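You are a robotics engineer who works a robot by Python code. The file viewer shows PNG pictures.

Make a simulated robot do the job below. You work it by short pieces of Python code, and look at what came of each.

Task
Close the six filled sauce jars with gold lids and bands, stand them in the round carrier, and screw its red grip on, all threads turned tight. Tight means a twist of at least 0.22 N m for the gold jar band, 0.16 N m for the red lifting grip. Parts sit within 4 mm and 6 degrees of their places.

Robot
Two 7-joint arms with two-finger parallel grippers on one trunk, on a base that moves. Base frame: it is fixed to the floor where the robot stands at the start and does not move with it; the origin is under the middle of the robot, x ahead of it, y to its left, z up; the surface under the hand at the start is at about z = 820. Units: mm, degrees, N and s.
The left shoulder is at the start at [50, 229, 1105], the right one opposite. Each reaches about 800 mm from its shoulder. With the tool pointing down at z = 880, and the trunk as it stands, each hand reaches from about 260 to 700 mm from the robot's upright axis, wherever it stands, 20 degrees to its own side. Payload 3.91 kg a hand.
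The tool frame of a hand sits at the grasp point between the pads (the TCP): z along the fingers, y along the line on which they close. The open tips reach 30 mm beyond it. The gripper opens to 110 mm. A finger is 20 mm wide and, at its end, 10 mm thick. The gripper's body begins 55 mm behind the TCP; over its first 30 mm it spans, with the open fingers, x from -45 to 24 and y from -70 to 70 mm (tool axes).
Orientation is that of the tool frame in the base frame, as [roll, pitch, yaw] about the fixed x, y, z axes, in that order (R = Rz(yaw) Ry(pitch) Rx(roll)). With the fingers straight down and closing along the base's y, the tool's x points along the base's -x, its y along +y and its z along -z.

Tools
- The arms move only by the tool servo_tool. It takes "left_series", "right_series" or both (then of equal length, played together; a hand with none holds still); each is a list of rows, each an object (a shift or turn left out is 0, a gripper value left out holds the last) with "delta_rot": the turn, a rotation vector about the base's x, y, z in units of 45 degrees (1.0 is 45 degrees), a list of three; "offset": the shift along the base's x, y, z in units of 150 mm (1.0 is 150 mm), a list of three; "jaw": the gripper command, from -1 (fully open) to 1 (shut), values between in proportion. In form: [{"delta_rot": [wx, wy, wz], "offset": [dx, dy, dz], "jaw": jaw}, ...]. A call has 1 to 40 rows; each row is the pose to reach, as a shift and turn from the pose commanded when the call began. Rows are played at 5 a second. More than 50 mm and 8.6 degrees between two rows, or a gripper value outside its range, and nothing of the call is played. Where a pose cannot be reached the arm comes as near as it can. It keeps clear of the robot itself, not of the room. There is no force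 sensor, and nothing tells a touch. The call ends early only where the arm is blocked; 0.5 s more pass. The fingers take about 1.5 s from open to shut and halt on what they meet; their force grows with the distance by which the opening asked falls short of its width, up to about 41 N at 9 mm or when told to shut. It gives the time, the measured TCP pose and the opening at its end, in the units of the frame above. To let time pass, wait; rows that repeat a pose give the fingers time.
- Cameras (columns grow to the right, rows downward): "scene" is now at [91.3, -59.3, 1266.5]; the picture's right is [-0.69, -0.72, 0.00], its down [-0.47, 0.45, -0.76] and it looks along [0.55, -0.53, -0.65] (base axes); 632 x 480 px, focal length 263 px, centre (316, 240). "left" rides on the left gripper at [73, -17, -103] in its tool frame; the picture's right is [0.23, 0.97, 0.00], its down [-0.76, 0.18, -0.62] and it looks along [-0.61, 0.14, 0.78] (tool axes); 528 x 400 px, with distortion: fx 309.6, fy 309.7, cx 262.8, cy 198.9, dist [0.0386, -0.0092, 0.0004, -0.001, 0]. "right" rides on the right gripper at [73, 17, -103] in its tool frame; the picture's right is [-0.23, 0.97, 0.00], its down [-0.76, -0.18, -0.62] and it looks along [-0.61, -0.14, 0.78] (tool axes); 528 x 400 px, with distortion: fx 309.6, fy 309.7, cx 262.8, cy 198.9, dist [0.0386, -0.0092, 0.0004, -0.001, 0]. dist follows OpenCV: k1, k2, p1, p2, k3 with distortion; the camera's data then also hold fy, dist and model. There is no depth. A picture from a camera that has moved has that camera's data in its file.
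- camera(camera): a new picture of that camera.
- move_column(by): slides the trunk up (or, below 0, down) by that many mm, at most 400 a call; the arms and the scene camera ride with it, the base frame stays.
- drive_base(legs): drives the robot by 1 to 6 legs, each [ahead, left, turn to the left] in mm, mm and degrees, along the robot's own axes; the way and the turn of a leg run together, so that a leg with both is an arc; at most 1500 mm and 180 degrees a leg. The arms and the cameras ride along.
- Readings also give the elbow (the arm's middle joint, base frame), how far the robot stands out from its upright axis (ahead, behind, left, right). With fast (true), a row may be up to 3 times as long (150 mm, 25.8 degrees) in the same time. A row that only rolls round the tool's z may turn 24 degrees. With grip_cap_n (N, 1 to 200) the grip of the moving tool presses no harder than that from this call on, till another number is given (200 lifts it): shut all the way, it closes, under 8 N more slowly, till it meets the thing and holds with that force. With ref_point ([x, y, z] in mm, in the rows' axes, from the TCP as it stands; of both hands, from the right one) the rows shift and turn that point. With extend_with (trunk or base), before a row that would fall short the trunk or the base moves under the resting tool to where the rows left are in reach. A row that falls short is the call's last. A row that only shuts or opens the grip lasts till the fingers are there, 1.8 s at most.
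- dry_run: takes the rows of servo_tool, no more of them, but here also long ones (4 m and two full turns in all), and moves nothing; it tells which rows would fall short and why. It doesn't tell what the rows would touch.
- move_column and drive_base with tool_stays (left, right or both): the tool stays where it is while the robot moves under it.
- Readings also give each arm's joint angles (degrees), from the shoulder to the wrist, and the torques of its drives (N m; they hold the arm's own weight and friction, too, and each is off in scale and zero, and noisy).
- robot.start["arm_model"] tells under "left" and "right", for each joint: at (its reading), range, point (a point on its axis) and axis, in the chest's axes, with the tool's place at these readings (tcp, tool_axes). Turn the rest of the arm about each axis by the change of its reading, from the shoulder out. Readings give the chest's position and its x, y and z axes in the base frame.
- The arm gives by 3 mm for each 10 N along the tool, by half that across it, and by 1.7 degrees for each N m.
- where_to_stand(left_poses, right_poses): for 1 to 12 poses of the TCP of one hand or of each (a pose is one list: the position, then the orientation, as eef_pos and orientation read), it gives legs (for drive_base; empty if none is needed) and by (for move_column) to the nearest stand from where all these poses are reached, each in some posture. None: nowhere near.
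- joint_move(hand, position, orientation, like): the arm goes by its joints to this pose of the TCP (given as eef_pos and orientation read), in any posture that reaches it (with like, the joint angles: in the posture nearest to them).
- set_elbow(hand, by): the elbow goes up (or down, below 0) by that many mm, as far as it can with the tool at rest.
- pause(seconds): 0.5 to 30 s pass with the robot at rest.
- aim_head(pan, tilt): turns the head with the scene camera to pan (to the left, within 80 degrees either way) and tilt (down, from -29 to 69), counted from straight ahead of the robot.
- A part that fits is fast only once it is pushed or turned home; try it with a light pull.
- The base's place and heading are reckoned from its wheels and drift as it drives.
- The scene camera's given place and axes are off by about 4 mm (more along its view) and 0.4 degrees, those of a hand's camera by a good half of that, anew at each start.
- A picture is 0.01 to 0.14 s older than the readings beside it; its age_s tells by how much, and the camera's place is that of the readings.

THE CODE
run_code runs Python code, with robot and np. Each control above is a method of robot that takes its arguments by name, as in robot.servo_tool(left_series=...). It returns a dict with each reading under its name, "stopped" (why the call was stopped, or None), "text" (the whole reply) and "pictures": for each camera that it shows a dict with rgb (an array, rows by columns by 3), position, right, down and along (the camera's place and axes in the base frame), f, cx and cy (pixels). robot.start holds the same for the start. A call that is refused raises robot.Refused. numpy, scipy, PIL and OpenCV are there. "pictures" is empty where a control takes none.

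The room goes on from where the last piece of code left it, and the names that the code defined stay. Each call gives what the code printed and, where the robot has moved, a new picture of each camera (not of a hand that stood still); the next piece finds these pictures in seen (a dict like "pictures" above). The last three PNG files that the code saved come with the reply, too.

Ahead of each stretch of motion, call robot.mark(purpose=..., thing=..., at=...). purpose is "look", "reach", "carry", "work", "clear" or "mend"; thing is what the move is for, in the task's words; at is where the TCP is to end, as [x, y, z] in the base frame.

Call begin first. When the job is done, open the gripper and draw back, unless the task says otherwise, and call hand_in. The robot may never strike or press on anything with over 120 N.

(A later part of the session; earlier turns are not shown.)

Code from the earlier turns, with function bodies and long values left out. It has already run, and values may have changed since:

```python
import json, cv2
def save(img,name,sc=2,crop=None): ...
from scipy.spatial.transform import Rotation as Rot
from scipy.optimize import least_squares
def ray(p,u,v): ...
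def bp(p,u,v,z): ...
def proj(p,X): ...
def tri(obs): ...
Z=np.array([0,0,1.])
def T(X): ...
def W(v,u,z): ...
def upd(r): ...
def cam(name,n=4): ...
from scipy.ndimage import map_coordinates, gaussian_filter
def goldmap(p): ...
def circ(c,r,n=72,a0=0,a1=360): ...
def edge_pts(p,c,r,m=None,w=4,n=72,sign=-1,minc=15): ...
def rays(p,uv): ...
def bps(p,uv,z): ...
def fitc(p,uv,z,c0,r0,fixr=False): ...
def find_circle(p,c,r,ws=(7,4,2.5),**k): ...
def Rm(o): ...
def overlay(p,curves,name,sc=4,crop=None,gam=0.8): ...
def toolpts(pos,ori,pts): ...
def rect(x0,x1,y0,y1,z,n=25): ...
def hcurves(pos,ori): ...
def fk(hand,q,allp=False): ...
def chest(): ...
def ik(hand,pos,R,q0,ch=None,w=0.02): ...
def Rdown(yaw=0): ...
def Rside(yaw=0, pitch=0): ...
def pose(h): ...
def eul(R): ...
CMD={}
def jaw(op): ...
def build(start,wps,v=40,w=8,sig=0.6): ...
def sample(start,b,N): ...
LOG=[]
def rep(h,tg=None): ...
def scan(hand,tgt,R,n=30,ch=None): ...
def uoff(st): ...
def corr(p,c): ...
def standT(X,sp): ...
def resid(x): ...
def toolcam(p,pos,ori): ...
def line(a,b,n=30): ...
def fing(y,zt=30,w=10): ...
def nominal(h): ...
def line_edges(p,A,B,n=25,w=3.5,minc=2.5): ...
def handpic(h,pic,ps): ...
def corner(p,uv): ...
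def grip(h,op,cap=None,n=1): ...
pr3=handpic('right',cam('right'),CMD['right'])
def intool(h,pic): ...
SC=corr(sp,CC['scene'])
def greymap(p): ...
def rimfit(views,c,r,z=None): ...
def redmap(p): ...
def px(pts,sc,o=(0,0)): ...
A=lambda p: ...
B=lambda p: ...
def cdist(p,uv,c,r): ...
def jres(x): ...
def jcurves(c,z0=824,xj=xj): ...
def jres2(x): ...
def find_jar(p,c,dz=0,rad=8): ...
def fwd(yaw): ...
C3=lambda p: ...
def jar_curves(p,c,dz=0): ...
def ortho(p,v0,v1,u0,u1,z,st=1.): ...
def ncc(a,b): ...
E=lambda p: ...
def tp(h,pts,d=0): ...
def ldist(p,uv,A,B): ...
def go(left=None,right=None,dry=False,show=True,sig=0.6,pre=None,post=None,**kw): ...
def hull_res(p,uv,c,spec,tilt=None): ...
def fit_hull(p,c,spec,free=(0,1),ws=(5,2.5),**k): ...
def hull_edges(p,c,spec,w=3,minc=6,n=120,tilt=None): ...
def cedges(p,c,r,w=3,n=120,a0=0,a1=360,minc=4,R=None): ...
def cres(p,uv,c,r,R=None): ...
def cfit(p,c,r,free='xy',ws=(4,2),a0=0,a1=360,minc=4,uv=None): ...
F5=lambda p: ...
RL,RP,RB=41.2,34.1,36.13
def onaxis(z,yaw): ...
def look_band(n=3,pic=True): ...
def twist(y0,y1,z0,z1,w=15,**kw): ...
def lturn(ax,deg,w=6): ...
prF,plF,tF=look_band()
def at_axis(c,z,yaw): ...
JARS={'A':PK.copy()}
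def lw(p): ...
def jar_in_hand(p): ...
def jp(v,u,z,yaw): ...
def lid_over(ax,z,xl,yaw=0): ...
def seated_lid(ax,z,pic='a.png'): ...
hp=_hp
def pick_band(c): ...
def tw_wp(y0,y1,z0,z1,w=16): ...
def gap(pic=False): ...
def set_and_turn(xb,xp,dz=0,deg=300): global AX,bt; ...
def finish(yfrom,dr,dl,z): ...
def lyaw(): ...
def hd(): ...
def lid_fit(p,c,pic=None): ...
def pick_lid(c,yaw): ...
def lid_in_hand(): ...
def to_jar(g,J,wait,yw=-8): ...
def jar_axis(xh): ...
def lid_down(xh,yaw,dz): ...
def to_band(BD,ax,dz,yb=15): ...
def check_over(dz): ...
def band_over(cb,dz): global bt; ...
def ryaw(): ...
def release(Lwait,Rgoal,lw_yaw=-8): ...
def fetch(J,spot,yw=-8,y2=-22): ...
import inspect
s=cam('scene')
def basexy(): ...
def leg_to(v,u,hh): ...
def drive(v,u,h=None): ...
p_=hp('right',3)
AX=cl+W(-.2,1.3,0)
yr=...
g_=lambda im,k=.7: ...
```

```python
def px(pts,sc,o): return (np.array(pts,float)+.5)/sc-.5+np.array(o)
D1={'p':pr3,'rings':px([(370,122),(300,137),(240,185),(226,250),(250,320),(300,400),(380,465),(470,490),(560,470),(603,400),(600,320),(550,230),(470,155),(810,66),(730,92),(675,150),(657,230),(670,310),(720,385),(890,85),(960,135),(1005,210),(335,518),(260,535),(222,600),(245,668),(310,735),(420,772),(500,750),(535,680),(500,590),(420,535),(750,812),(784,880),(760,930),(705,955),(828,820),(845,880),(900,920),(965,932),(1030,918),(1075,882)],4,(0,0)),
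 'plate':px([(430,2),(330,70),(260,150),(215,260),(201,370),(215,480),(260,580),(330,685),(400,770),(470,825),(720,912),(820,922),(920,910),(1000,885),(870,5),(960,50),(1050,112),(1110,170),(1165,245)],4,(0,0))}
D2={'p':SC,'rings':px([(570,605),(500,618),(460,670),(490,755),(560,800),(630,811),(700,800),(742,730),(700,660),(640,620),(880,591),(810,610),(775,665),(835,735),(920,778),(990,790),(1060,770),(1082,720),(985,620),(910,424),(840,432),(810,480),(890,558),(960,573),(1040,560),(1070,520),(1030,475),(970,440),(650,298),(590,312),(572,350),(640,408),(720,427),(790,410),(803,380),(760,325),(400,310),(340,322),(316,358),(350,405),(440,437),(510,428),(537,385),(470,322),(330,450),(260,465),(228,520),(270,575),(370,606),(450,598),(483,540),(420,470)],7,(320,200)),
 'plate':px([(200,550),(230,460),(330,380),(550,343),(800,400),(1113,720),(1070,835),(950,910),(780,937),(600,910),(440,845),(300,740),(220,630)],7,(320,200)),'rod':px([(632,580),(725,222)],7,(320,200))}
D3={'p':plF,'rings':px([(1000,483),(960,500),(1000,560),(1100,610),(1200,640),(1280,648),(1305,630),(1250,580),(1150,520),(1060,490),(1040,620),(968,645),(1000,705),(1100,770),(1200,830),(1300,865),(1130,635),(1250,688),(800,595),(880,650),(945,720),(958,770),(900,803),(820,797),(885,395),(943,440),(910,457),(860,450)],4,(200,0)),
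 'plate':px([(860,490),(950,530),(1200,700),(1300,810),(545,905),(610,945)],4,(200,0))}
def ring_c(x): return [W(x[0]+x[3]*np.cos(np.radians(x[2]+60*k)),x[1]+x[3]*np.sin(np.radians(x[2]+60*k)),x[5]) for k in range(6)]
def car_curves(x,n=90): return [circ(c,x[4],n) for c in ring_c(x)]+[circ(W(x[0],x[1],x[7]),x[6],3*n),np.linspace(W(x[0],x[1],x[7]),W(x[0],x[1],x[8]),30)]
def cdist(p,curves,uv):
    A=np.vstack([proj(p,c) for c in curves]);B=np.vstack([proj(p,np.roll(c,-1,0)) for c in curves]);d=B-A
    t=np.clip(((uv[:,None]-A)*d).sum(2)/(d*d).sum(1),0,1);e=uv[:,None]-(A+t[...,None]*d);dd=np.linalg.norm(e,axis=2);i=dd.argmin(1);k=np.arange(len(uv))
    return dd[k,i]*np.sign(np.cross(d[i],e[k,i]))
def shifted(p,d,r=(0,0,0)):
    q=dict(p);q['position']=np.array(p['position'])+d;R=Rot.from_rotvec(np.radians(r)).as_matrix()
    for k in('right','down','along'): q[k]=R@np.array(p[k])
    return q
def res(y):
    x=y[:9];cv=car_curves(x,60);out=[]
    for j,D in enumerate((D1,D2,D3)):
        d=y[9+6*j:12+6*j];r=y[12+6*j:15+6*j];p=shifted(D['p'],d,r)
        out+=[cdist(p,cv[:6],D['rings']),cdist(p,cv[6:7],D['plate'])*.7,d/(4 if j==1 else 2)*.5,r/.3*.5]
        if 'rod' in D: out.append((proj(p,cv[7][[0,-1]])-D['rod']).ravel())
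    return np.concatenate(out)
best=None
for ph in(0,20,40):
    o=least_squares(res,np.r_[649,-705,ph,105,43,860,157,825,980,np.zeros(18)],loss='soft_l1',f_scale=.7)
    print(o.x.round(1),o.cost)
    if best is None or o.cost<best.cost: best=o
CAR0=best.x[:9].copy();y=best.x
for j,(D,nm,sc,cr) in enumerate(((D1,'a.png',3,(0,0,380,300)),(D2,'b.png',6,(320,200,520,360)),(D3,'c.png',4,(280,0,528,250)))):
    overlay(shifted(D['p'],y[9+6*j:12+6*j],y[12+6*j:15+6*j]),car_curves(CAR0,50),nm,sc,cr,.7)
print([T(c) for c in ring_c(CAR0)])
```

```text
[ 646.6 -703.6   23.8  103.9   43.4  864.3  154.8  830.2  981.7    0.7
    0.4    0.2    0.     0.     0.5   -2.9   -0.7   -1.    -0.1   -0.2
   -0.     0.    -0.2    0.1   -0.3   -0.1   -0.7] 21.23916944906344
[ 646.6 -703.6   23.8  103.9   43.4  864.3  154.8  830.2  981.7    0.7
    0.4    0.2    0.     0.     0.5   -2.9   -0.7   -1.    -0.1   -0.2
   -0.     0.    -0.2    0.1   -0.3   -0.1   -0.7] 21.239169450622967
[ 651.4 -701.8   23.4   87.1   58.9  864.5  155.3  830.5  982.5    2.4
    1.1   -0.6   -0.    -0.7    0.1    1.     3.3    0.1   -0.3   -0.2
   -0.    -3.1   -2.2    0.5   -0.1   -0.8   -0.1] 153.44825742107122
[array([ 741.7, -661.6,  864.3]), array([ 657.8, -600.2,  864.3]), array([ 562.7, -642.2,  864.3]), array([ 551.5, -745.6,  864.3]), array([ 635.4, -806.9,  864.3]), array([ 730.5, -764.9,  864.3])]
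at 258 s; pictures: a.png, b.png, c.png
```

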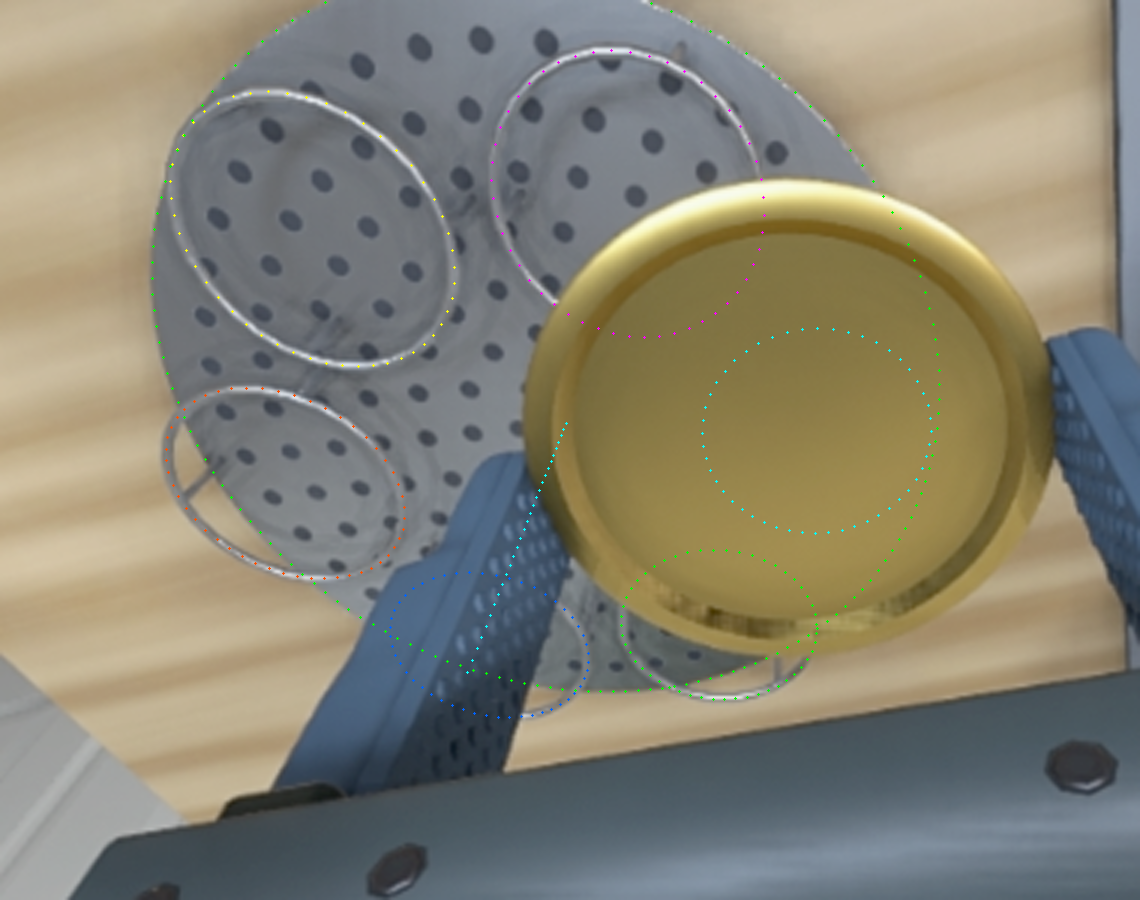

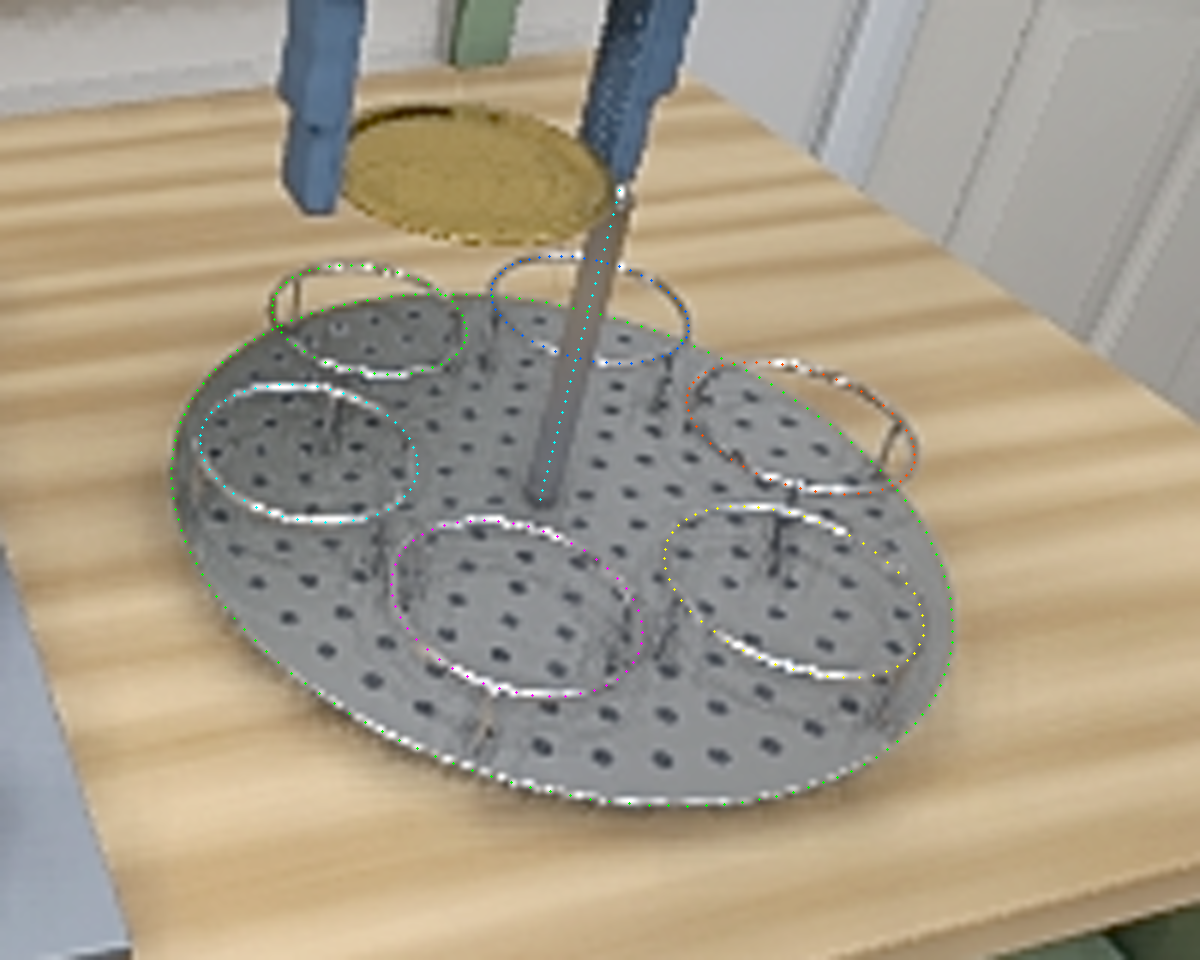

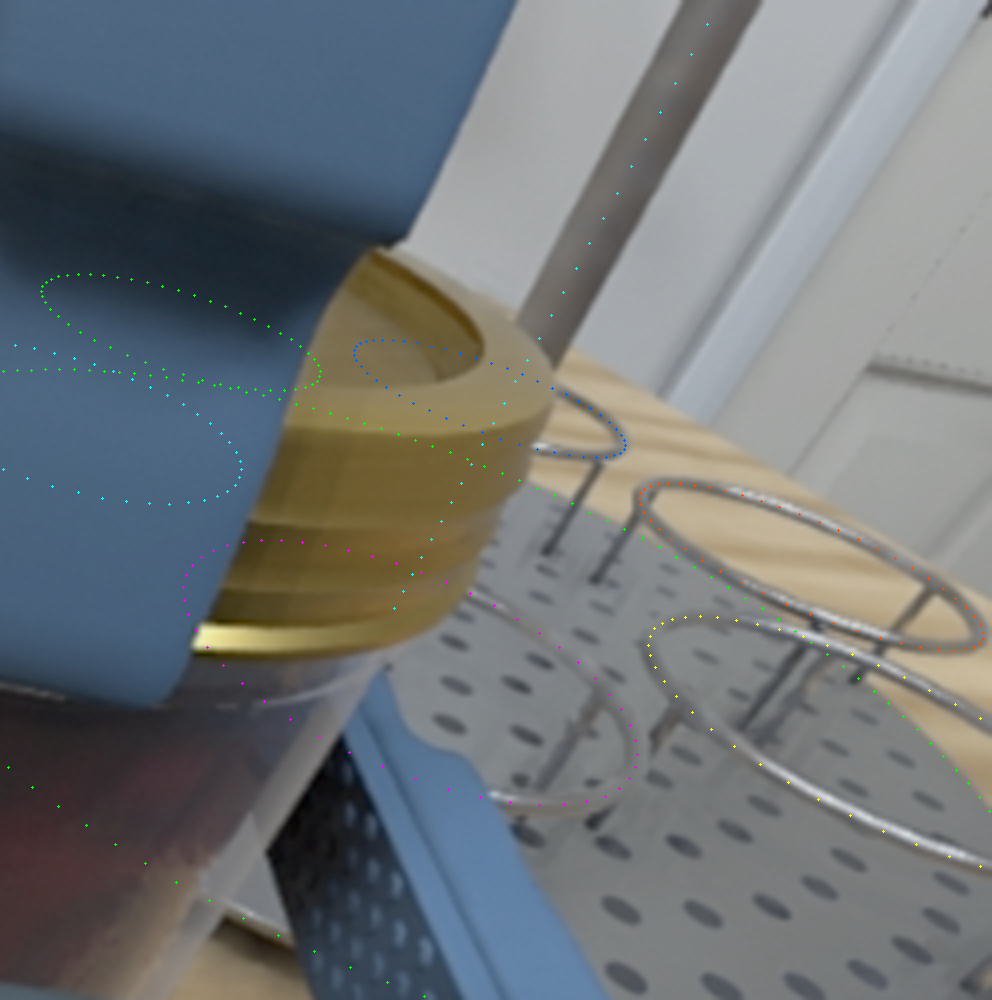

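```python
H0=-23.85
def chpose(v,u,th,z):
    return W(v,u,z),Rot.from_euler('z',H0+th,degrees=True).as_matrix()
RC=[T(c) for c in ring_c(CAR0)]
def dense(wps,step=40):
    out=[]
    for a,b in zip(wps[:-1],wps[1:]):
        a=np.array(a,float);b=np.array(b,float);n=max(1,int(np.ceil(np.linalg.norm((b-a)[:3])/step)))
        out+=[a+(b-a)*k/n for k in range(1,n+1)]
    return out
def track(hand,pts,q,ch):
    Q=[];E=[];EL=[]
    for p in pts:
        q7=q.copy();q,e=ik(hand,W(*p[:3]),Rdown(p[3]),q,ch=ch,w=.05);Q.append(q);E.append(e);EL.append(T(ch[0]+ch[1]@fk(hand,q,True)[2][3]))
    return np.array(Q),np.array(E),np.array(EL)
def trip(j,r,zj=965,y=-60): return [(*j,1020,y),(*j,zj,y),(*j,1015,y),(*r[:2],1015,y),(*r[:2],965,y),(*r[:2],1020,y)]
path=[(650,-50,1015,-60),(770,-300,1015,-60),(770,-600,1015,-60),(*RC[5][:2],1015,-60),(*RC[5][:2],965,-60),(*RC[5][:2],1020,-60)]+trip((500,-524),RC[4],956)+trip((652,-429),RC[3])+trip((604,-318),RC[0])+trip((603,-203),RC[2])+trip((603,-85),RC[1])
gp=[(*RC[1][:2],1020,-60),(840,-450,960,-60),(888,-412,870,-60),(840,-450,960,-60),(647,-704,1030,-60),(647,-704,1000,-60)]
pts=dense(path,50);gpts=dense(gp,50)
import time
for th,su,z in((15,-510,1102),(15,-510,1250),(25,-490,1250),(35,-450,1250),(48,-440,1200),(48,-440,1280)):
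    t0=time.time();vb=106;ub=su-50*np.sin(np.radians(th))+229*np.cos(np.radians(th));ch=chpose(vb,ub,th,z)
    q=np.array([100,20,-95,78,-80,90,-60.]) if z<1150 else np.array([65,20,-85,78,-80,90,-60.])
    Q,E,EL=track('right',pts,q,ch);Q2,E2,EL2=track('right',gpts,Q[-1],ch)
    print(th,su,round(ub),z,'err',E[1:].max().round(1),E2.max().round(1),'step',np.abs(np.diff(Q[1:],axis=0)).max(0).round(),'\n  min',Q.min(0).round(),'max',Q.max(0).round(),'elbow z',EL[:,2].min().round(),EL[:,2].max().round(),'\n  grip min',Q2.min(0).round(),Q2.max(0).round(),round(time.time()-t0,1))
```

```text
15 -510 -302 1102 err 167.7 109.0 step [ 36.  48.  48. 109.  48.  14.  61.] 
  min [  97.  -23. -147.    2.  -95.   79. -145.] max [143. 101. -94. 131. -40. 115. -45.] elbow z 1064.0 1227.0 
  grip min [  88.   10. -116.    2.  -76.   79. -143.] [ 118.   59. -110.   80.  -68.  113.  -87.] 9.7
15 -510 -302 1250 err 0.1 114.0 step [ 6. 11.  6. 20.  5.  9. 12.] 
  min [  77.  -23.  -99.    9. -105.   72. -125.] max [ 86. 100. -90. 131. -85.  87. -40.] elbow z 1198.0 1252.0 
  grip min [  74.   10.  -92.    2.  -92.   66. -143.] [ 85.  62. -88.  82. -86.  98. -85.] 8.8
25 -490 -304 1250 err 0.0 132.7 step [ 7. 10.  8. 18.  5.  9. 11.] 
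  min [  72.    3. -101.   43. -107.   68. -122.] max [ 85. 116. -87. 138. -82.  89. -33.] elbow z 1193.0 1271.0 
  grip min [  72.   21.  -89.    2.  -92.   68. -147.] [ 83.  80. -83.  91. -87.  99. -83.] 5.5
35 -450 -291 1250 err 0.0 137.0 step [ 5. 10. 10. 18.  7.  9. 11.] 
  min [  69.   25. -105.   55. -108.   63. -128.] max [ 83. 132. -84. 142. -74.  89. -28.] elbow z 1191.0 1298.0 
  grip min [  69.   34.  -89.    2.  -90.   70. -154.] [ 78.  98. -79.  97. -81. 100. -86.] 5.9
48 -440 -324 1200 err 19.7 0.1 step [80. 11. 19. 16. 91. 59. 75.] 
  min [  -1.   41. -109.   66. -107.   33. -172.] max [117. 147. -75. 144.   7. 115. -22.] elbow z 1088.0 1449.0 
  grip min [  71.   60.  -91.   33.  -88.   73. -108.] [ 83. 135. -86. 104. -82.  87. -83.] 10.2
48 -440 -324 1280 err 6.1 7.0 step [ 5. 10. 12. 16.  9.  9. 11.] 
  min [  65.   39. -116.   61. -118.   53. -130.] max [ 83. 147. -83. 144. -67.  86. -22.] elbow z 1214.0 1367.0 
  grip min [  62.   45. -104.    8.  -88.   62. -113.] [ 75. 131. -91. 102. -71.  70. -84.] 9.9
at 258 s; pictures: none, as the robot has not moved
```

```python
def trip(j,r,y1,y2,zj=965): return [(*j,1020,y1),(*j,zj,y1),(*j,1015,y1),(*r[:2],1015,y2),(*r[:2],965,y2),(*r[:2],1020,y2)]
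path=[(640,-250,1110,-174),(730,-560,1100,-135),(*RC[5][:2],1020,-126),(*RC[5][:2],965,-126),(*RC[5][:2],1020,-126)]+trip((500,-524),RC[4],-115,-120,956)+trip((652,-429),RC[3],-95,-75)+trip((604,-318),RC[0],-75,-75)+trip((603,-203),RC[2],-70,-70)+trip((603,-85),RC[1],-35,-12)
pts=dense(path,50)
for th,su,z in((22,-500,1102),(27,-485,1102),(27,-485,1160)):
    t0=time.time();vb=103;ub=su-50*np.sin(np.radians(th))+229*np.cos(np.radians(th));ch=chpose(vb,ub,th,z)
    q=np.array([110,40,-90,80,-78,105,60.])
    Q,E,EL=track('right',pts,q,ch)
    print(th,su,round(ub),z,'err',E[1:].max().round(1),'step',np.abs(np.diff(Q[1:],axis=0)).max(0).round(),'\n  min',Q.min(0).round(),'max',Q.max(0).round(),'elbow z',EL[:,2].min().round(),EL[:,2].max().round())
    if th==27 and z==1102:
        for p,q,e,el in list(zip(pts,Q,E,EL))[::3]: print(p.round(),q.round(),round(e,1),el.round())
```

```text
22 -500 -306 1102 err 0.0 step [ 6. 10.  7. 19.  5.  9. 14.] 
  min [  96.   -0.  -97.   49.  -98.   93. -132.] max [114. 110. -82. 135. -73. 115.  56.] elbow z 1073.0 1203.0
27 -485 -304 1102 err 0.0 step [ 6. 10.  9. 18.  6.  9. 14.] 
  min [  94.    9. -100.   52. -101.   95. -133.] max [120. 118. -76. 138. -73. 115.  59.] elbow z 1073.0 1197.0
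[ 653. -294. 1109. -168.] [113.  42. -88.  82. -75. 109.  59.] 0.0 [ 539. -554. 1197.]
[ 691. -427. 1104. -152.] [113.  59. -88.  83. -80. 113.  25.] 0.0 [ 513. -637. 1174.]
[ 730. -560. 1100. -135.] [117.  68. -92.  71. -88. 115. -15.] 0.0 [ 486. -680. 1162.]
[ 730. -683. 1052. -130.] [116.  79. -94.  65. -95. 111. -39.] 0.0 [ 452. -720. 1135.]
[ 730. -765.  992. -126.] [111.  83. -98.  54. -96. 102. -56.] 0.0 [ 438. -733. 1120.]
[ 730. -765. 1020. -126.] [115.  81. -97.  52. -98. 106. -57.] 0.0 [ 444. -728. 1128.]
[ 632. -662. 1020. -121.] [117.  97. -94.  97. -91. 113. -32.] 0.0 [ 377. -769. 1092.]
[ 533. -558. 1020. -117.] [119. 100. -92. 127. -78. 114.  -7.] 0.0 [ 365. -774. 1084.]
[ 500. -524.  956. -115.] [ 114.  102. -100.  138.  -84.  102.   -1.] 0.0 [ 353. -778. 1080.]
[ 519. -564. 1015. -116.] [119. 103. -92. 129. -78. 115.  -8.] 0.0 [ 351. -778. 1076.]
[ 577. -686. 1015. -118.] [110. 108. -85. 107. -89. 115. -36.] 0.0 [ 324. -786. 1078.]
[ 635. -807. 1015. -120.] [ 108.  101.  -83.   74. -101.  113.  -62.] 0.0 [ 358. -777. 1093.]
[ 635. -807. 1020. -120.] [ 109.  100.  -82.   74. -101.  114.  -62.] 0.0 [ 360. -776. 1093.]
[ 642. -665. 1020. -111.] [108.  96. -86.  95. -90. 112. -44.] 0.0 [ 381. -767. 1100.]
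[ 648. -523. 1020. -101.] [106.  81. -88. 103. -84. 107. -30.] 0.0 [ 445. -727. 1121.]
[ 652. -429.  992.  -95.] [102.  69. -90. 103. -83. 100. -24.] 0.0 [ 493. -678. 1128.]
[ 638. -474. 1015.  -92.] [105.  76. -88. 106. -82. 105. -30.] 0.0 [ 466. -708. 1126.]
[ 595. -610. 1015.  -84.] [107.  99. -85. 111. -85. 111. -57.] 0.0 [ 367. -773. 1095.]
[ 552. -746. 1015.  -75.] [104. 115. -78. 103. -90. 115. -91.] 0.0 [ 283. -793. 1078.]
[ 552. -746. 1020.  -75.] [102. 115. -76. 103. -90. 115. -91.] 0.0 [ 283. -794. 1083.]
[ 569. -603. 1020.  -75.] [101. 102. -78. 116. -82. 111. -62.] 0.0 [ 353. -779. 1097.]
[ 586. -461. 1020.  -75.] [100.  79. -80. 117. -79. 107. -38.] 0.0 [ 458. -717. 1120.]
[ 604. -318. 1020.  -75.] [ 99.  53. -82. 105. -80. 103. -24.] 0.0 [ 537. -602. 1138.]
[ 604. -318. 1015.  -75.] [ 99.  53. -82. 105. -81. 103. -24.] 0.0 [ 537. -603. 1136.]
[ 656. -447. 1015.  -75.] [ 99.  70. -82. 101. -84. 105. -46.] 0.0 [ 489. -684. 1124.]
[ 707. -576. 1015.  -75.] [100.  79. -83.  85. -90. 107. -71.] 0.0 [ 457. -718. 1118.]
[ 742. -662.  965.  -75.] [ 95.  81. -86.  70. -92.  99. -89.] 0.0 [ 451. -723. 1110.]
[ 728. -616. 1020.  -74.] [101.  78. -83.  76. -92. 108. -81.] 0.0 [ 459. -716. 1120.]
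[ 686. -478. 1020.  -73.] [100.  71. -83.  93. -86. 106. -57.] 0.0 [ 487. -686. 1125.]
[ 645. -341. 1020.  -72.] [ 99.  54. -83.  97. -83. 104. -37.] 0.0 [ 534. -610. 1136.]
[ 603. -203. 1020.  -70.] [ 99.  32. -84.  89. -82. 101. -25.] 0.0 [ 559. -494. 1148.]
[ 603. -203. 1015.  -70.] [ 99.  32. -84.  89. -83. 101. -25.] 0.0 [ 559. -494. 1146.]
[ 590. -349. 1015.  -70.] [ 99.  59. -82. 111. -80. 103. -29.] 0.0 [ 523. -633. 1132.]
[ 576. -496. 1015.  -70.] [100.  86. -80. 120. -79. 107. -47.] 0.0 [ 428. -741. 1113.]
[ 563. -642. 1015.  -70.] [101. 107. -78. 115. -83. 112. -75.] 0.0 [ 325. -787. 1092.]
[ 563. -642. 1020.  -70.] [102. 107. -78. 114. -83. 113. -74.] 0.0 [ 327. -786. 1092.]
[ 573. -503. 1020.  -61.] [101.  87. -79. 120. -78. 108. -57.] 0.0 [ 422. -744. 1112.]
[ 583. -364. 1020.  -52.] [100.  62. -81. 113. -79. 104. -47.] 0.0 [ 515. -646. 1132.]
[ 593. -224. 1020.  -44.] [ 99.  36. -83.  95. -82. 102. -49.] 0.0 [ 558. -516. 1146.]
[ 603.  -85. 1020.  -35.] [ 99.   9. -85.  62. -85. 100. -64.] 0.0 [ 536. -373. 1155.]
[ 603.  -85. 1015.  -35.] [ 99.   9. -85.  62. -85. 100. -64.] 0.0 [ 537. -374. 1152.]
[ 618. -226. 1015.  -29.] [ 98.  36. -83.  90. -83. 102. -69.] 0.0 [ 558. -513. 1142.]
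[ 633. -366. 1015.  -22.] [ 98.  59. -82. 103. -82. 104. -86.] 0.0 [ 522. -635. 1130.]
[ 648. -507. 1015.  -16.] [  98.   79.  -81.  103.  -84.  107. -112.] 0.0 [ 455. -719. 1116.]
[ 658. -600.  965.  -12.] [  95.   91.  -85.   99.  -89.  100. -133.] 0.0 [ 405. -755. 1105.]
27 -485 -304 1160 err 0.0 step [ 5.  9.  9. 18.  6.  9. 14.] 
  min [  91.   11. -103.   56.  -97.   86. -133.] max [109. 120. -87. 139. -78. 108.  60.] elbow z 1128.0 1230.0
at 258 s; pictures: none, as the robot has not moved
```

```python
save(g_(p_['rgb'],.6),'a.png',4,(150,100,480,280))
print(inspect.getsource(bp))
b0=T(basexy())
for uv in((268,199),(374,177),(250,203),(283,200),(364,181)):
    print(uv,[(z,(T(bp(p_,uv,z))-b0)[:2].round()) for z in(0,100,200,300)])
s=cam('scene')
overlay(s,[np.array([W(np.interp(u,[-570,-400,-140,80],[429,420,408,398]),u,819.5) for u in range(-570,81,10)])]+car_curves(CAR0,40)+[circ(W(*T(JARS[k])[:2],951 if k!='B' else 941.5),43,40) for k in 'ABCDE'],'b.png',3,(200,150,632,480))
```

```text
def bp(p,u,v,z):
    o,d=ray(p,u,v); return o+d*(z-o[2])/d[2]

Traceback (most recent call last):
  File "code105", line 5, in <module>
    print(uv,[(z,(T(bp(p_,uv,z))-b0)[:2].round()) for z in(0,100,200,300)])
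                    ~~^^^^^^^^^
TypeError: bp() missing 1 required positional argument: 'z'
at 258 s; pictures: a.png
```

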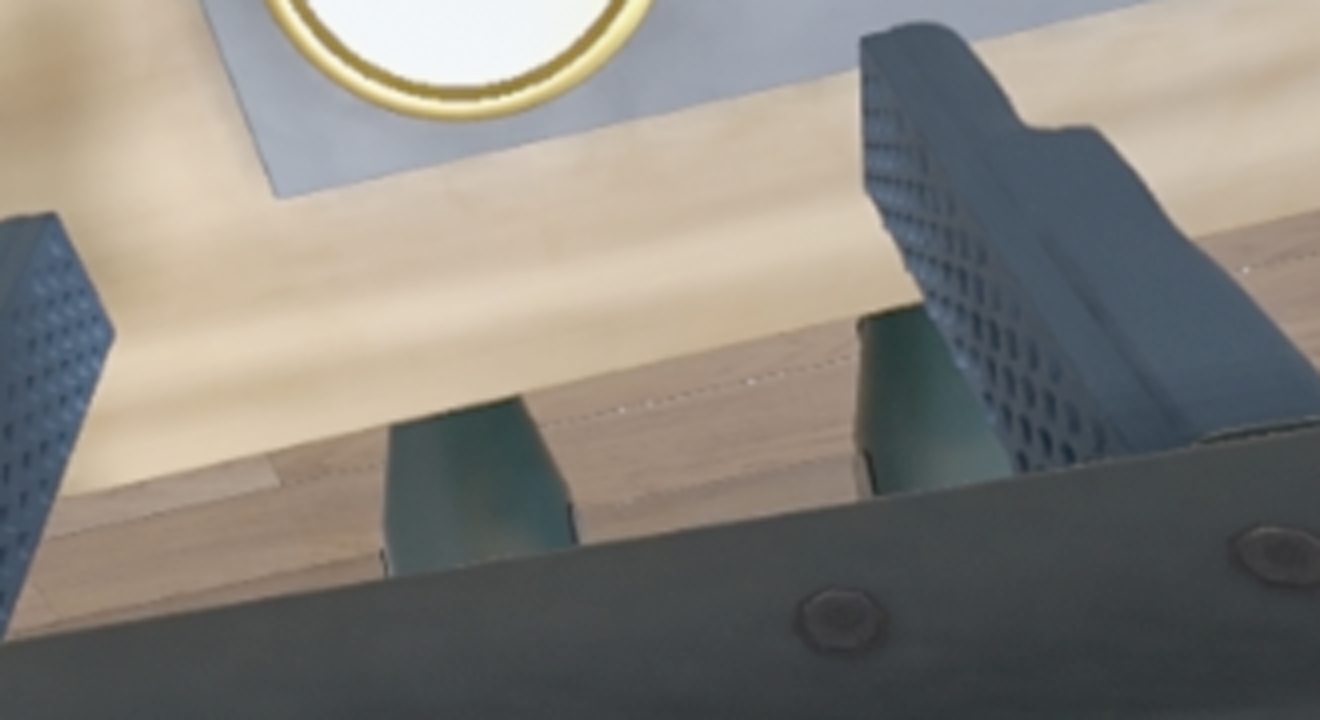

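```python
b0=T(basexy());print(b0,T(p_['position']))
for uv in((247,206),(280,200),(246,243),(294,235),(365,180),(365,222)):
    print(uv,[(z,(T(bp(p_,*uv,z))-b0)[:2].round().tolist()) for z in(0,100,200,300)])
print([T(bp(p_,*uv,819.5)) for uv in((167,224),(247,206),(365,180),(478,153))])
s=cam('scene')
overlay(s,[np.array([W(np.interp(u,[-570,-400,-140,80],[429,420,408,398]),u,819.5) for u in range(-570,81,10)])]+car_curves(CAR0,40)+[circ(W(*(T(JARS[k])[:2] if k in 'DEF' else T(JARS[k])[:2]),951 if k!='B' else 941.5),43,40) for k in 'ABCDE'],'b.png',3,(200,150,632,480))
print(robot.start['text'][:1500])
```

```text
[78.9 99.4  0. ] [ 606.5  133.3 1089.2]
(247, 206) [(0, [-339.0, 310.0]), (100, [-260.0, 285.0]), (200, [-180.0, 260.0]), (300, [-101.0, 234.0])]
(280, 200) [(0, [-339.0, 157.0]), (100, [-260.0, 145.0]), (200, [-180.0, 134.0]), (300, [-100.0, 123.0])]
(246, 243) [(0, [-574.0, 378.0]), (100, [-472.0, 347.0]), (200, [-371.0, 315.0]), (300, [-270.0, 283.0])]
(294, 235) [(0, [-573.0, 132.0]), (100, [-472.0, 123.0]), (200, [-371.0, 114.0]), (300, [-270.0, 105.0])]
(365, 180) [(0, [-314.0, -218.0]), (100, [-237.0, -195.0]), (200, [-160.0, -172.0]), (300, [-82.0, -149.0])]
(365, 222) [(0, [-563.0, -211.0]), (100, [-463.0, -189.0]), (200, [-363.0, -166.0]), (300, [-262.0, -144.0])]
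[array([386.6, 301. , 819.5]), array([391.8, 201.8, 819.5]), array([398. ,  70.9, 819.5]), array([405.7, -37. , 819.5])]
clock: 0.0
left_eef_pos: [350.1, -43.1, 1151.2]
left_orientation: [180.0, 0.0, -179.9]
left_opening: 109.9
left_joint angles: [111.7, 4.5, -70.2, 87.5, -67.7, 110.9, -89.0]
left_joint torques: [12.48, 1.85, 6.29, -1.16, -0.08, -0.04, 0.17]
left_elbow: [334.3, 235.7, 1227.2]
right_eef_pos: [319.8, -357.3, 1099.5]
right_orientation: [179.8, -0.1, -180.0]
right_opening: 109.7
right_joint angles: [-2.7, 110.8, 28.0, 117.2, -59.6, 101.0, -144.1]
right_joint torques: [5.68, 8.2, 4.61, -2.87, -0.03, 0.05, 0.24]
right_elbow: [72.3, -512.3, 1221.1]
trunk travel left (down, up): [-325.0, 178.0]
robot x, y, heading: [0.8, -1.1, -0.2]
stands out: [407.0, 295.0, 295.0, 587.0]
chest position: [-1.6, -1.3, 1104.5]
chest axes: [[1.0, 0.0, 0.0], [0.0, 1.0, 0.0], [0.0, 0.0, 1.0]]
head pan, tilt: [-43.7, 40.2]
at 258 s; pictures: b.png
```

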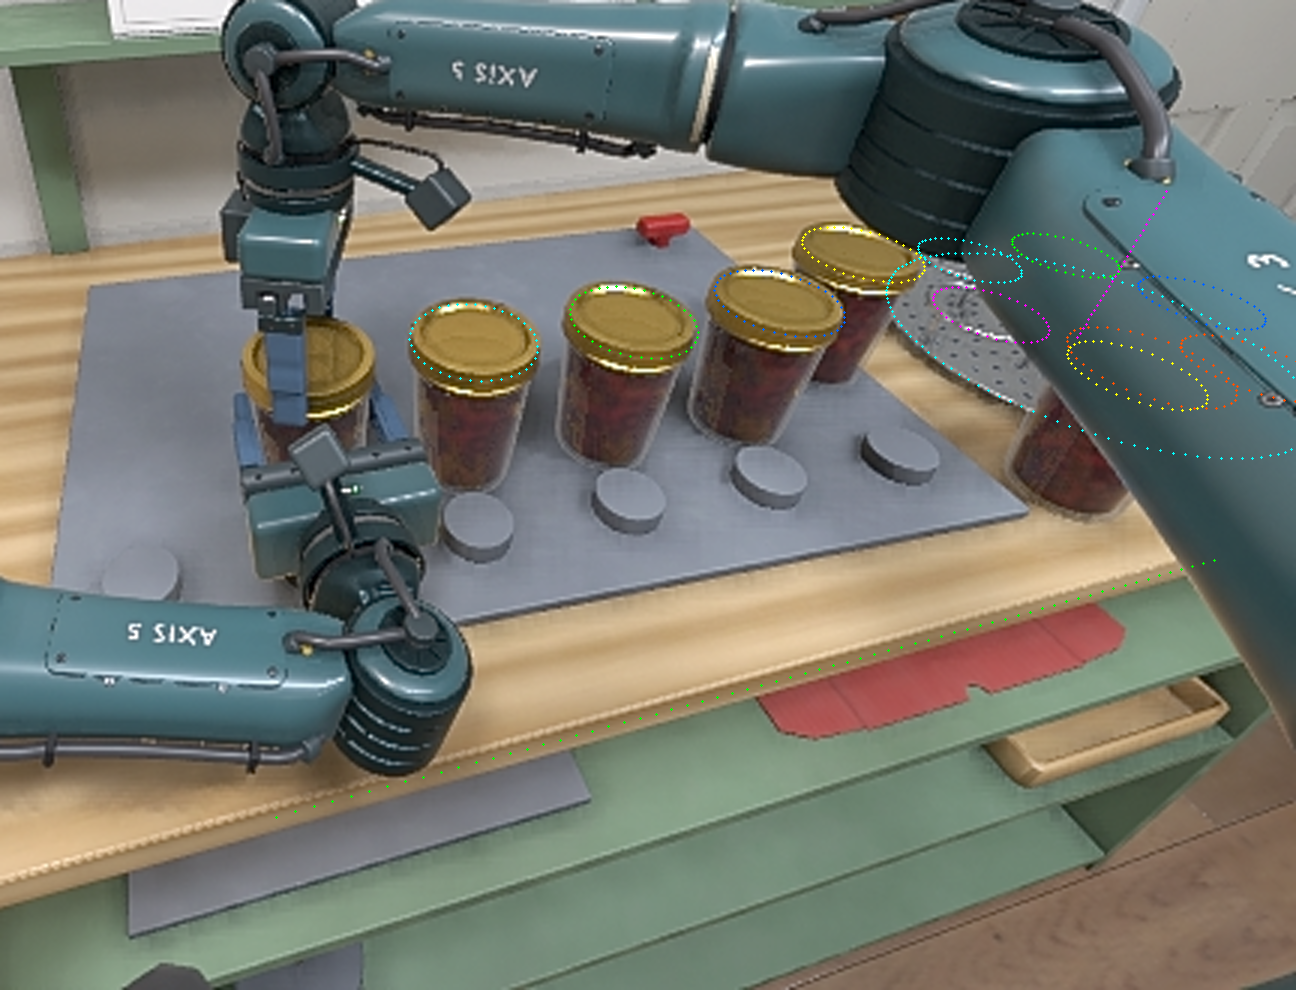

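```python
pl0=CMD['left'][0];yl=lyaw();pr0=CMD['right'][0];a=T(pl0);Lwait=W(515,305,955);lwT=T(Lwait)
wl=[dict(p=pl0-50*fwd(yl)+Z*3,R=Rside(yl-3),v=24,op=92),dict(p=W(a[0]-100,a[1]+20,922),R=Rside(-12),v=28),dict(p=W(a[0]-105,a[1]*.5+lwT[1]*.5,948),v=40),dict(p=Lwait,R=Rside(-8),v=36)]
wr=[dict(n=2),dict(p=np.r_[pr0[:2],985],v=12),dict(p=np.r_[pr0[:2],1104],spin=30,v=30,w=8.4),dict(p=W(590,-110,1112),spin=(-195-yr)-30,v=30,w=8.4)]
go(left=wl,right=wr,dry=True)
robot.mark(purpose='carry',thing='closed sauce jar',at=W(*RC[5][:2],965).tolist())
go(left=wl,right=wr,pre={'left':91})
def band_in_hand(p=None):
    t=intool('right',hp('right',3) if p is None else p);x=cfit(t,[1,0,15],RB,'xyz',ws=(6,3,2));x=cfit(t,x[0][:3],RB,'xyzab',ws=(2,));print('band in hand',x[0].round(2),round(x[1],2),x[2]);return x[0]
xb=band_in_hand()
```

```text
18 every row is in reach
rows 18 t 262.7 stopped None
left [514.4 306.6 955. ] err [-0.6  1.6  0. ] rot [-0.2  0.1 -0.6] open 91.5 q [83.7, 65.2, -123.2, 139.7, -39.9, -73.7, -67.0] elbow [ 267.7  604.3 1075.3] tq [7.79, 0.04, 5.59, 3.29, -0.89, -0.46, 0.13]
right [ 590.3 -109.9 1111.9] err [ 0.3  0.1 -0.1] rot [0.1 0.3 0.1] open 86.7 q [116.6, 36.4, -95.0, 77.9, -71.0, 105.2, 58.7] elbow [ 370.6 -296.1 1219.6] tq [17.38, -2.42, 7.18, -2.59, -0.15, 0.04, 0.26]
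band in hand [ 2.26  0.06 14.36 36.13  0.31  0.21] 0.05 116
at 263 s; pictures: scene, right, left
```

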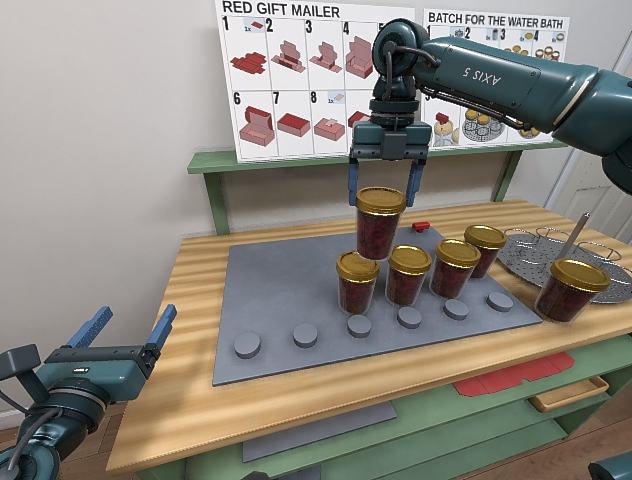

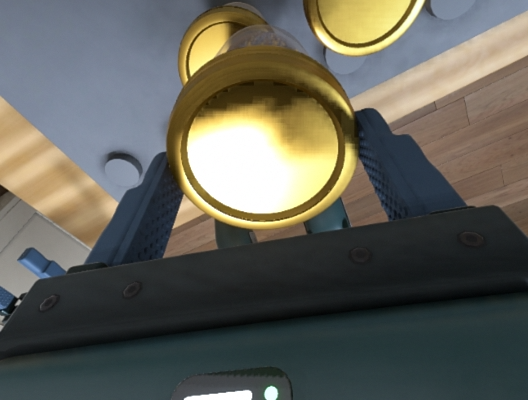

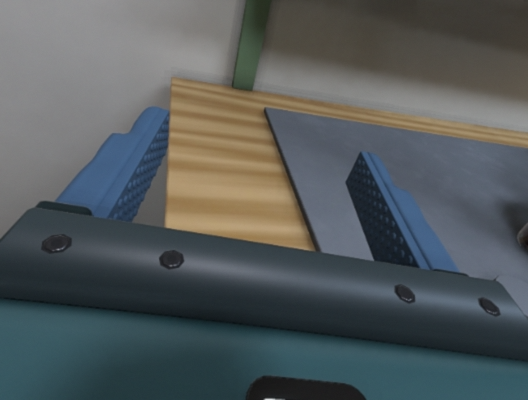

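```python
S_a=cam('scene',8)
drive(103,-306,H0+24)
S_b=cam('scene',8)
overlay(S_b,car_curves(CAR0,40)+[circ(W(*T(JARS[k])[:2],951 if k!='B' else 941.5),43,40) for k in 'ABCDE'],'a.png',3,(200,150,632,480))
```

```text
leg [ -65.7 -402.    23.2] base [ 103.5 -315.7    0. ] 0.09 None 277.3
left [419.1  47.9 953.4] err [-1.7  2.4 -1.6] rot [-0.3  0.1 -0.6] open 91.5 q [83.7, 65.2, -123.2, 139.7, -39.9, -73.7, -67.0] elbow [  76.4  223.8 1078.8] tq [8.0, 0.57, 5.51, 3.1, -0.91, -0.43, 0.13]
right [ 655.3 -305.3 1111.8] err [ 2.2  1.2 -0.2] rot [-0.   0.2  0.2] open 86.7 q [116.6, 36.5, -95.0, 78.1, -71.0, 105.1, 58.9] elbow [ 524.6 -564.9 1218. ] tq [16.79, -1.81, 6.94, -2.79, -0.15, -0.05, 0.21]
at 277 s; pictures: scene, right, left, a.png
```

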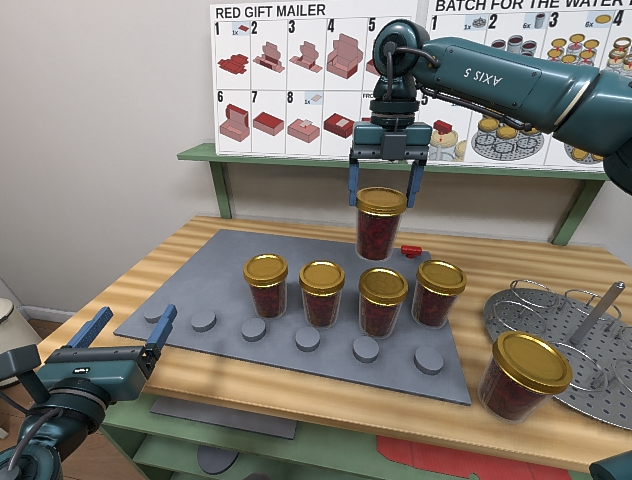

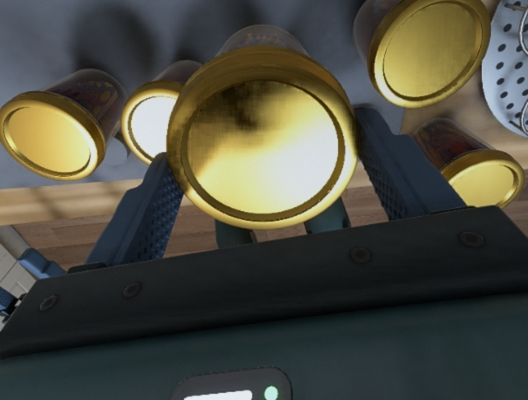

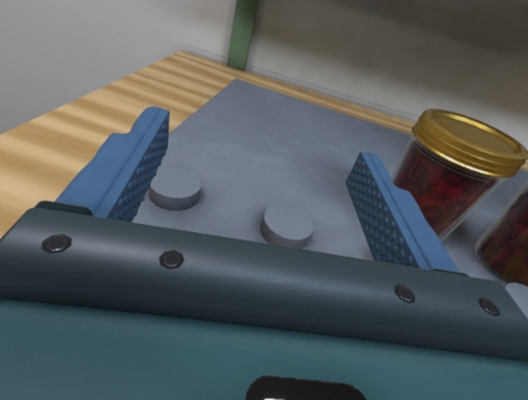

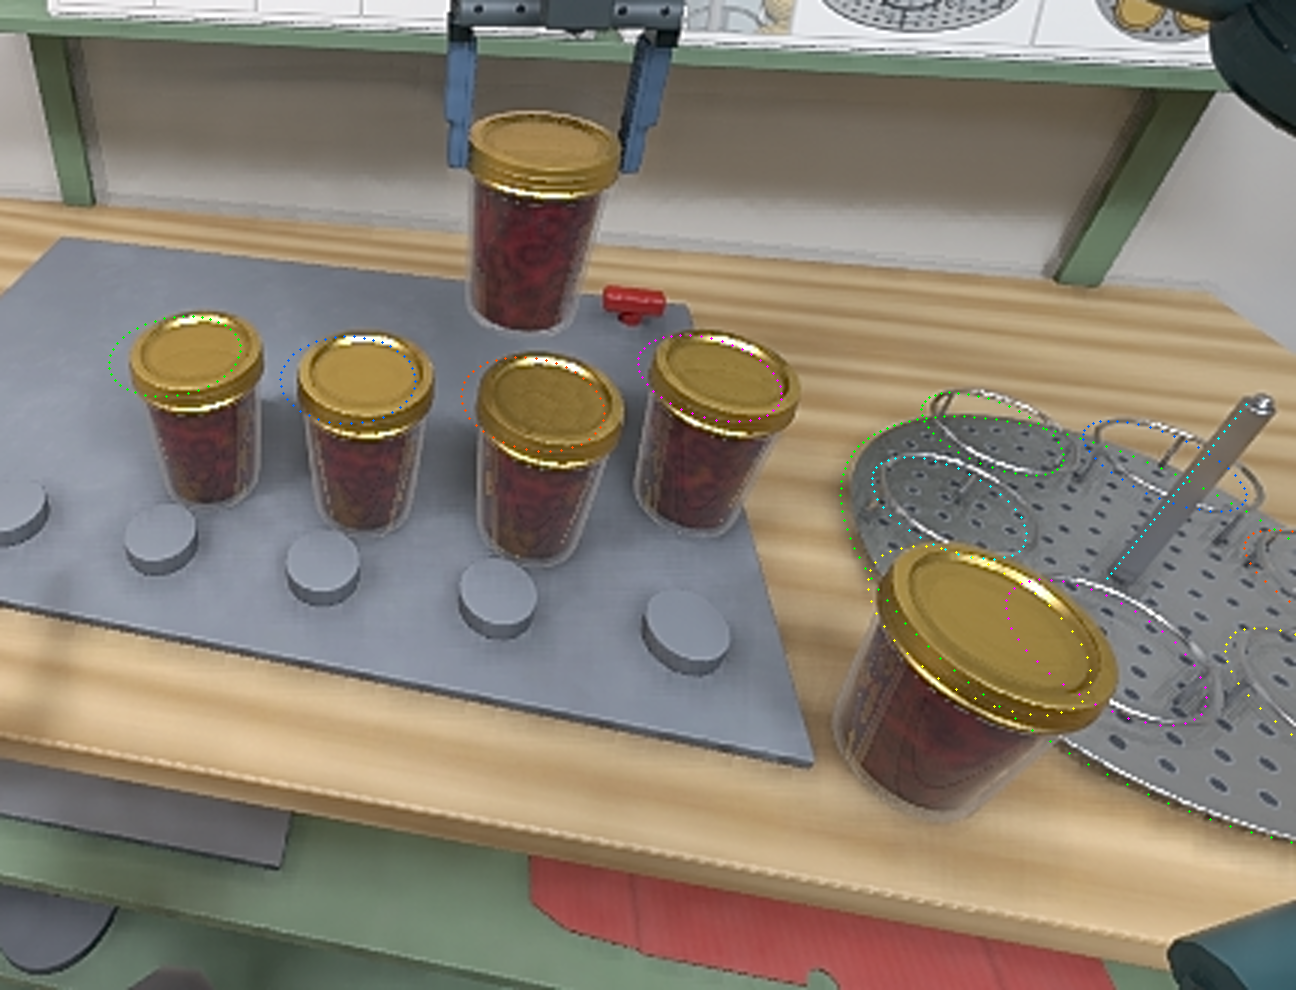

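```python
CMD['right']=(CMD['right'][0]+W(1.8,1.0,0),CMD['right'][1]);CMD['left']=(CMD['left'][0]+W(-1.1,0.8,0),CMD['left'][1])
def occl(p):
    rgb=p['rgb'].astype(float);R_,G_,B_=rgb[...,0],rgb[...,1],rgb[...,2]
    gold=(R_-B_)/(R_+B_+1)>0.33;blue=(B_-R_)/(R_+B_+1)>0.17;m=gold|blue
    if 'hand' in p:
        yy,xx=np.mgrid[:400,:528];m|=yy>(272-0.145*xx if p['hand']=='right' else 200+0.15*(xx-30))
    return cv2.dilate(m.astype(np.uint8),np.ones((5,5)))>0
def ridges(p,c,r,w,bad,n=72,thr=5):
    X=circ(c,r,n);q=proj(p,X);tg=np.roll(q,-1,0)-np.roll(q,1,0);nr=np.stack([tg[:,1],-tg[:,0]],1);nr/=np.linalg.norm(nr,axis=1)[:,None]
    im=p['rgb'].astype(float);out=[]
    for a,b,x in zip(q,nr,X):
        dep=(x-p['position'])@np.array(p['along'])
        if dep<30: continue
        d=max(1.5,3.6*p['f']/dep*.9);k=int(round(d/.25));ts=np.arange(-w-k*.25,w+k*.25+.01,.25);pp=a+ts[:,None]*b
        if pp.min()<1 or pp[:,0].max()>im.shape[1]-2 or pp[:,1].max()>im.shape[0]-2: continue
        if bad[pp[:,1].round().astype(int),pp[:,0].round().astype(int)].any(): continue
        pr_=np.stack([gaussian_filter(map_coordinates(im[...,j],pp.T[::-1],order=1),d/.25*.3) for j in range(3)],1)
        g=np.linalg.norm(pr_[k:-k]-(pr_[:-2*k]+pr_[2*k:])/2,axis=1);i=g.argmax()
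        if i<1 or i>len(g)-2 or g[i]<thr*1.7: continue
        out.append(a+(ts[k+i]+.25*(g[i-1]-g[i+1])/(2*(g[i-1]-2*g[i]+g[i+1])))*b)
    return np.array(out).reshape(-1,2)
def car_fit(ps,x,free=(0,1,2),rings=range(6),ws=(4,2.5,1.5),extra=None):
    x=x.copy();free=list(free);bads=[occl(p)|(extra(p) if extra else False) for p in ps]
    for w in ws:
        E=[[(k,ridges(p,ring_c(x)[k],x[4],w,b)) for k in rings] for p,b in zip(ps,bads)]
        def f(y):
            xx=x.copy();xx[free]=y;rc=ring_c(xx)
            return np.concatenate([cdist(p,[circ(rc[k],xx[4],72)],e) for p,EE in zip(ps,E) for k,e in EE if len(e)])
        o=least_squares(f,x[free],loss='cauchy',f_scale=.35);x[free]=o.x
    print('carrier',x.round(1),'res',np.median(np.abs(o.fun)).round(2),[[len(e) for k,e in EE] for EE in E]);return x
x=CAR0.copy();x[1]-=9
CARs=car_fit([S_b],x,rings=(0,1,2,3,5))
overlay(S_b,car_curves(CARs,50),'a.png',6,(470,260,632,440))
ph_=hp('right',4);JP={}
for k in 'ABCDE':
    z=951 if k!='B' else 941.5;c0=W(*(T(JARS[k])[:2]+[0,-10]),z)
    xs=cfit(S_b,c0,RB,'xy',ws=(3,1.5));JP[k]=xs[0][:3]
    try: xh_=cfit(ph_,xs[0][:3],RB,'xy',ws=(3,2));o_=(T(xh_[0][:3]),round(xh_[1],2),xh_[2])
    except Exception as e: o_=None
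    print(k,T(xs[0][:3]),round(xs[1],2),xs[2],o_)
overlay(ph_,[circ(JP[k],RB,60) for k in 'ABCDE']+car_curves(CARs,50),'b.png',3,(0,0,528,240))
overlay(S_b,[circ(JP[k],RB,40) for k in 'ABCDE'],'c.png',4,(230,230,590,420))
```

```text
carrier [ 649.7 -712.3   23.2  103.9   43.4  864.3  154.8  830.2  981.7] res 0.23 [[55, 57, 35, 17, 60]]
A [ 654.3 -437.7  951. ] 0.65 120 (array([ 652.7, -438. ,  951. ]), 0.33, 111)
B [ 499.1 -532.1  941.5] 0.75 118 (array([ 501.8, -530.5,  941.5]), 0.42, 76)
C [ 604.6 -326.8  951. ] 1.09 120 (array([ 602.6, -326.9,  951. ]), 0.54, 65)
D [ 604.4 -213.6  951. ] 1.2 120 (array([ 605.7, -215.6,  951. ]), 0.48, 95)
E [604.  -96.5 951. ] 0.97 120 (array([603.7, -97.7, 951. ]), 0.36, 120)
at 277 s; pictures: a.png, b.png, c.png
```

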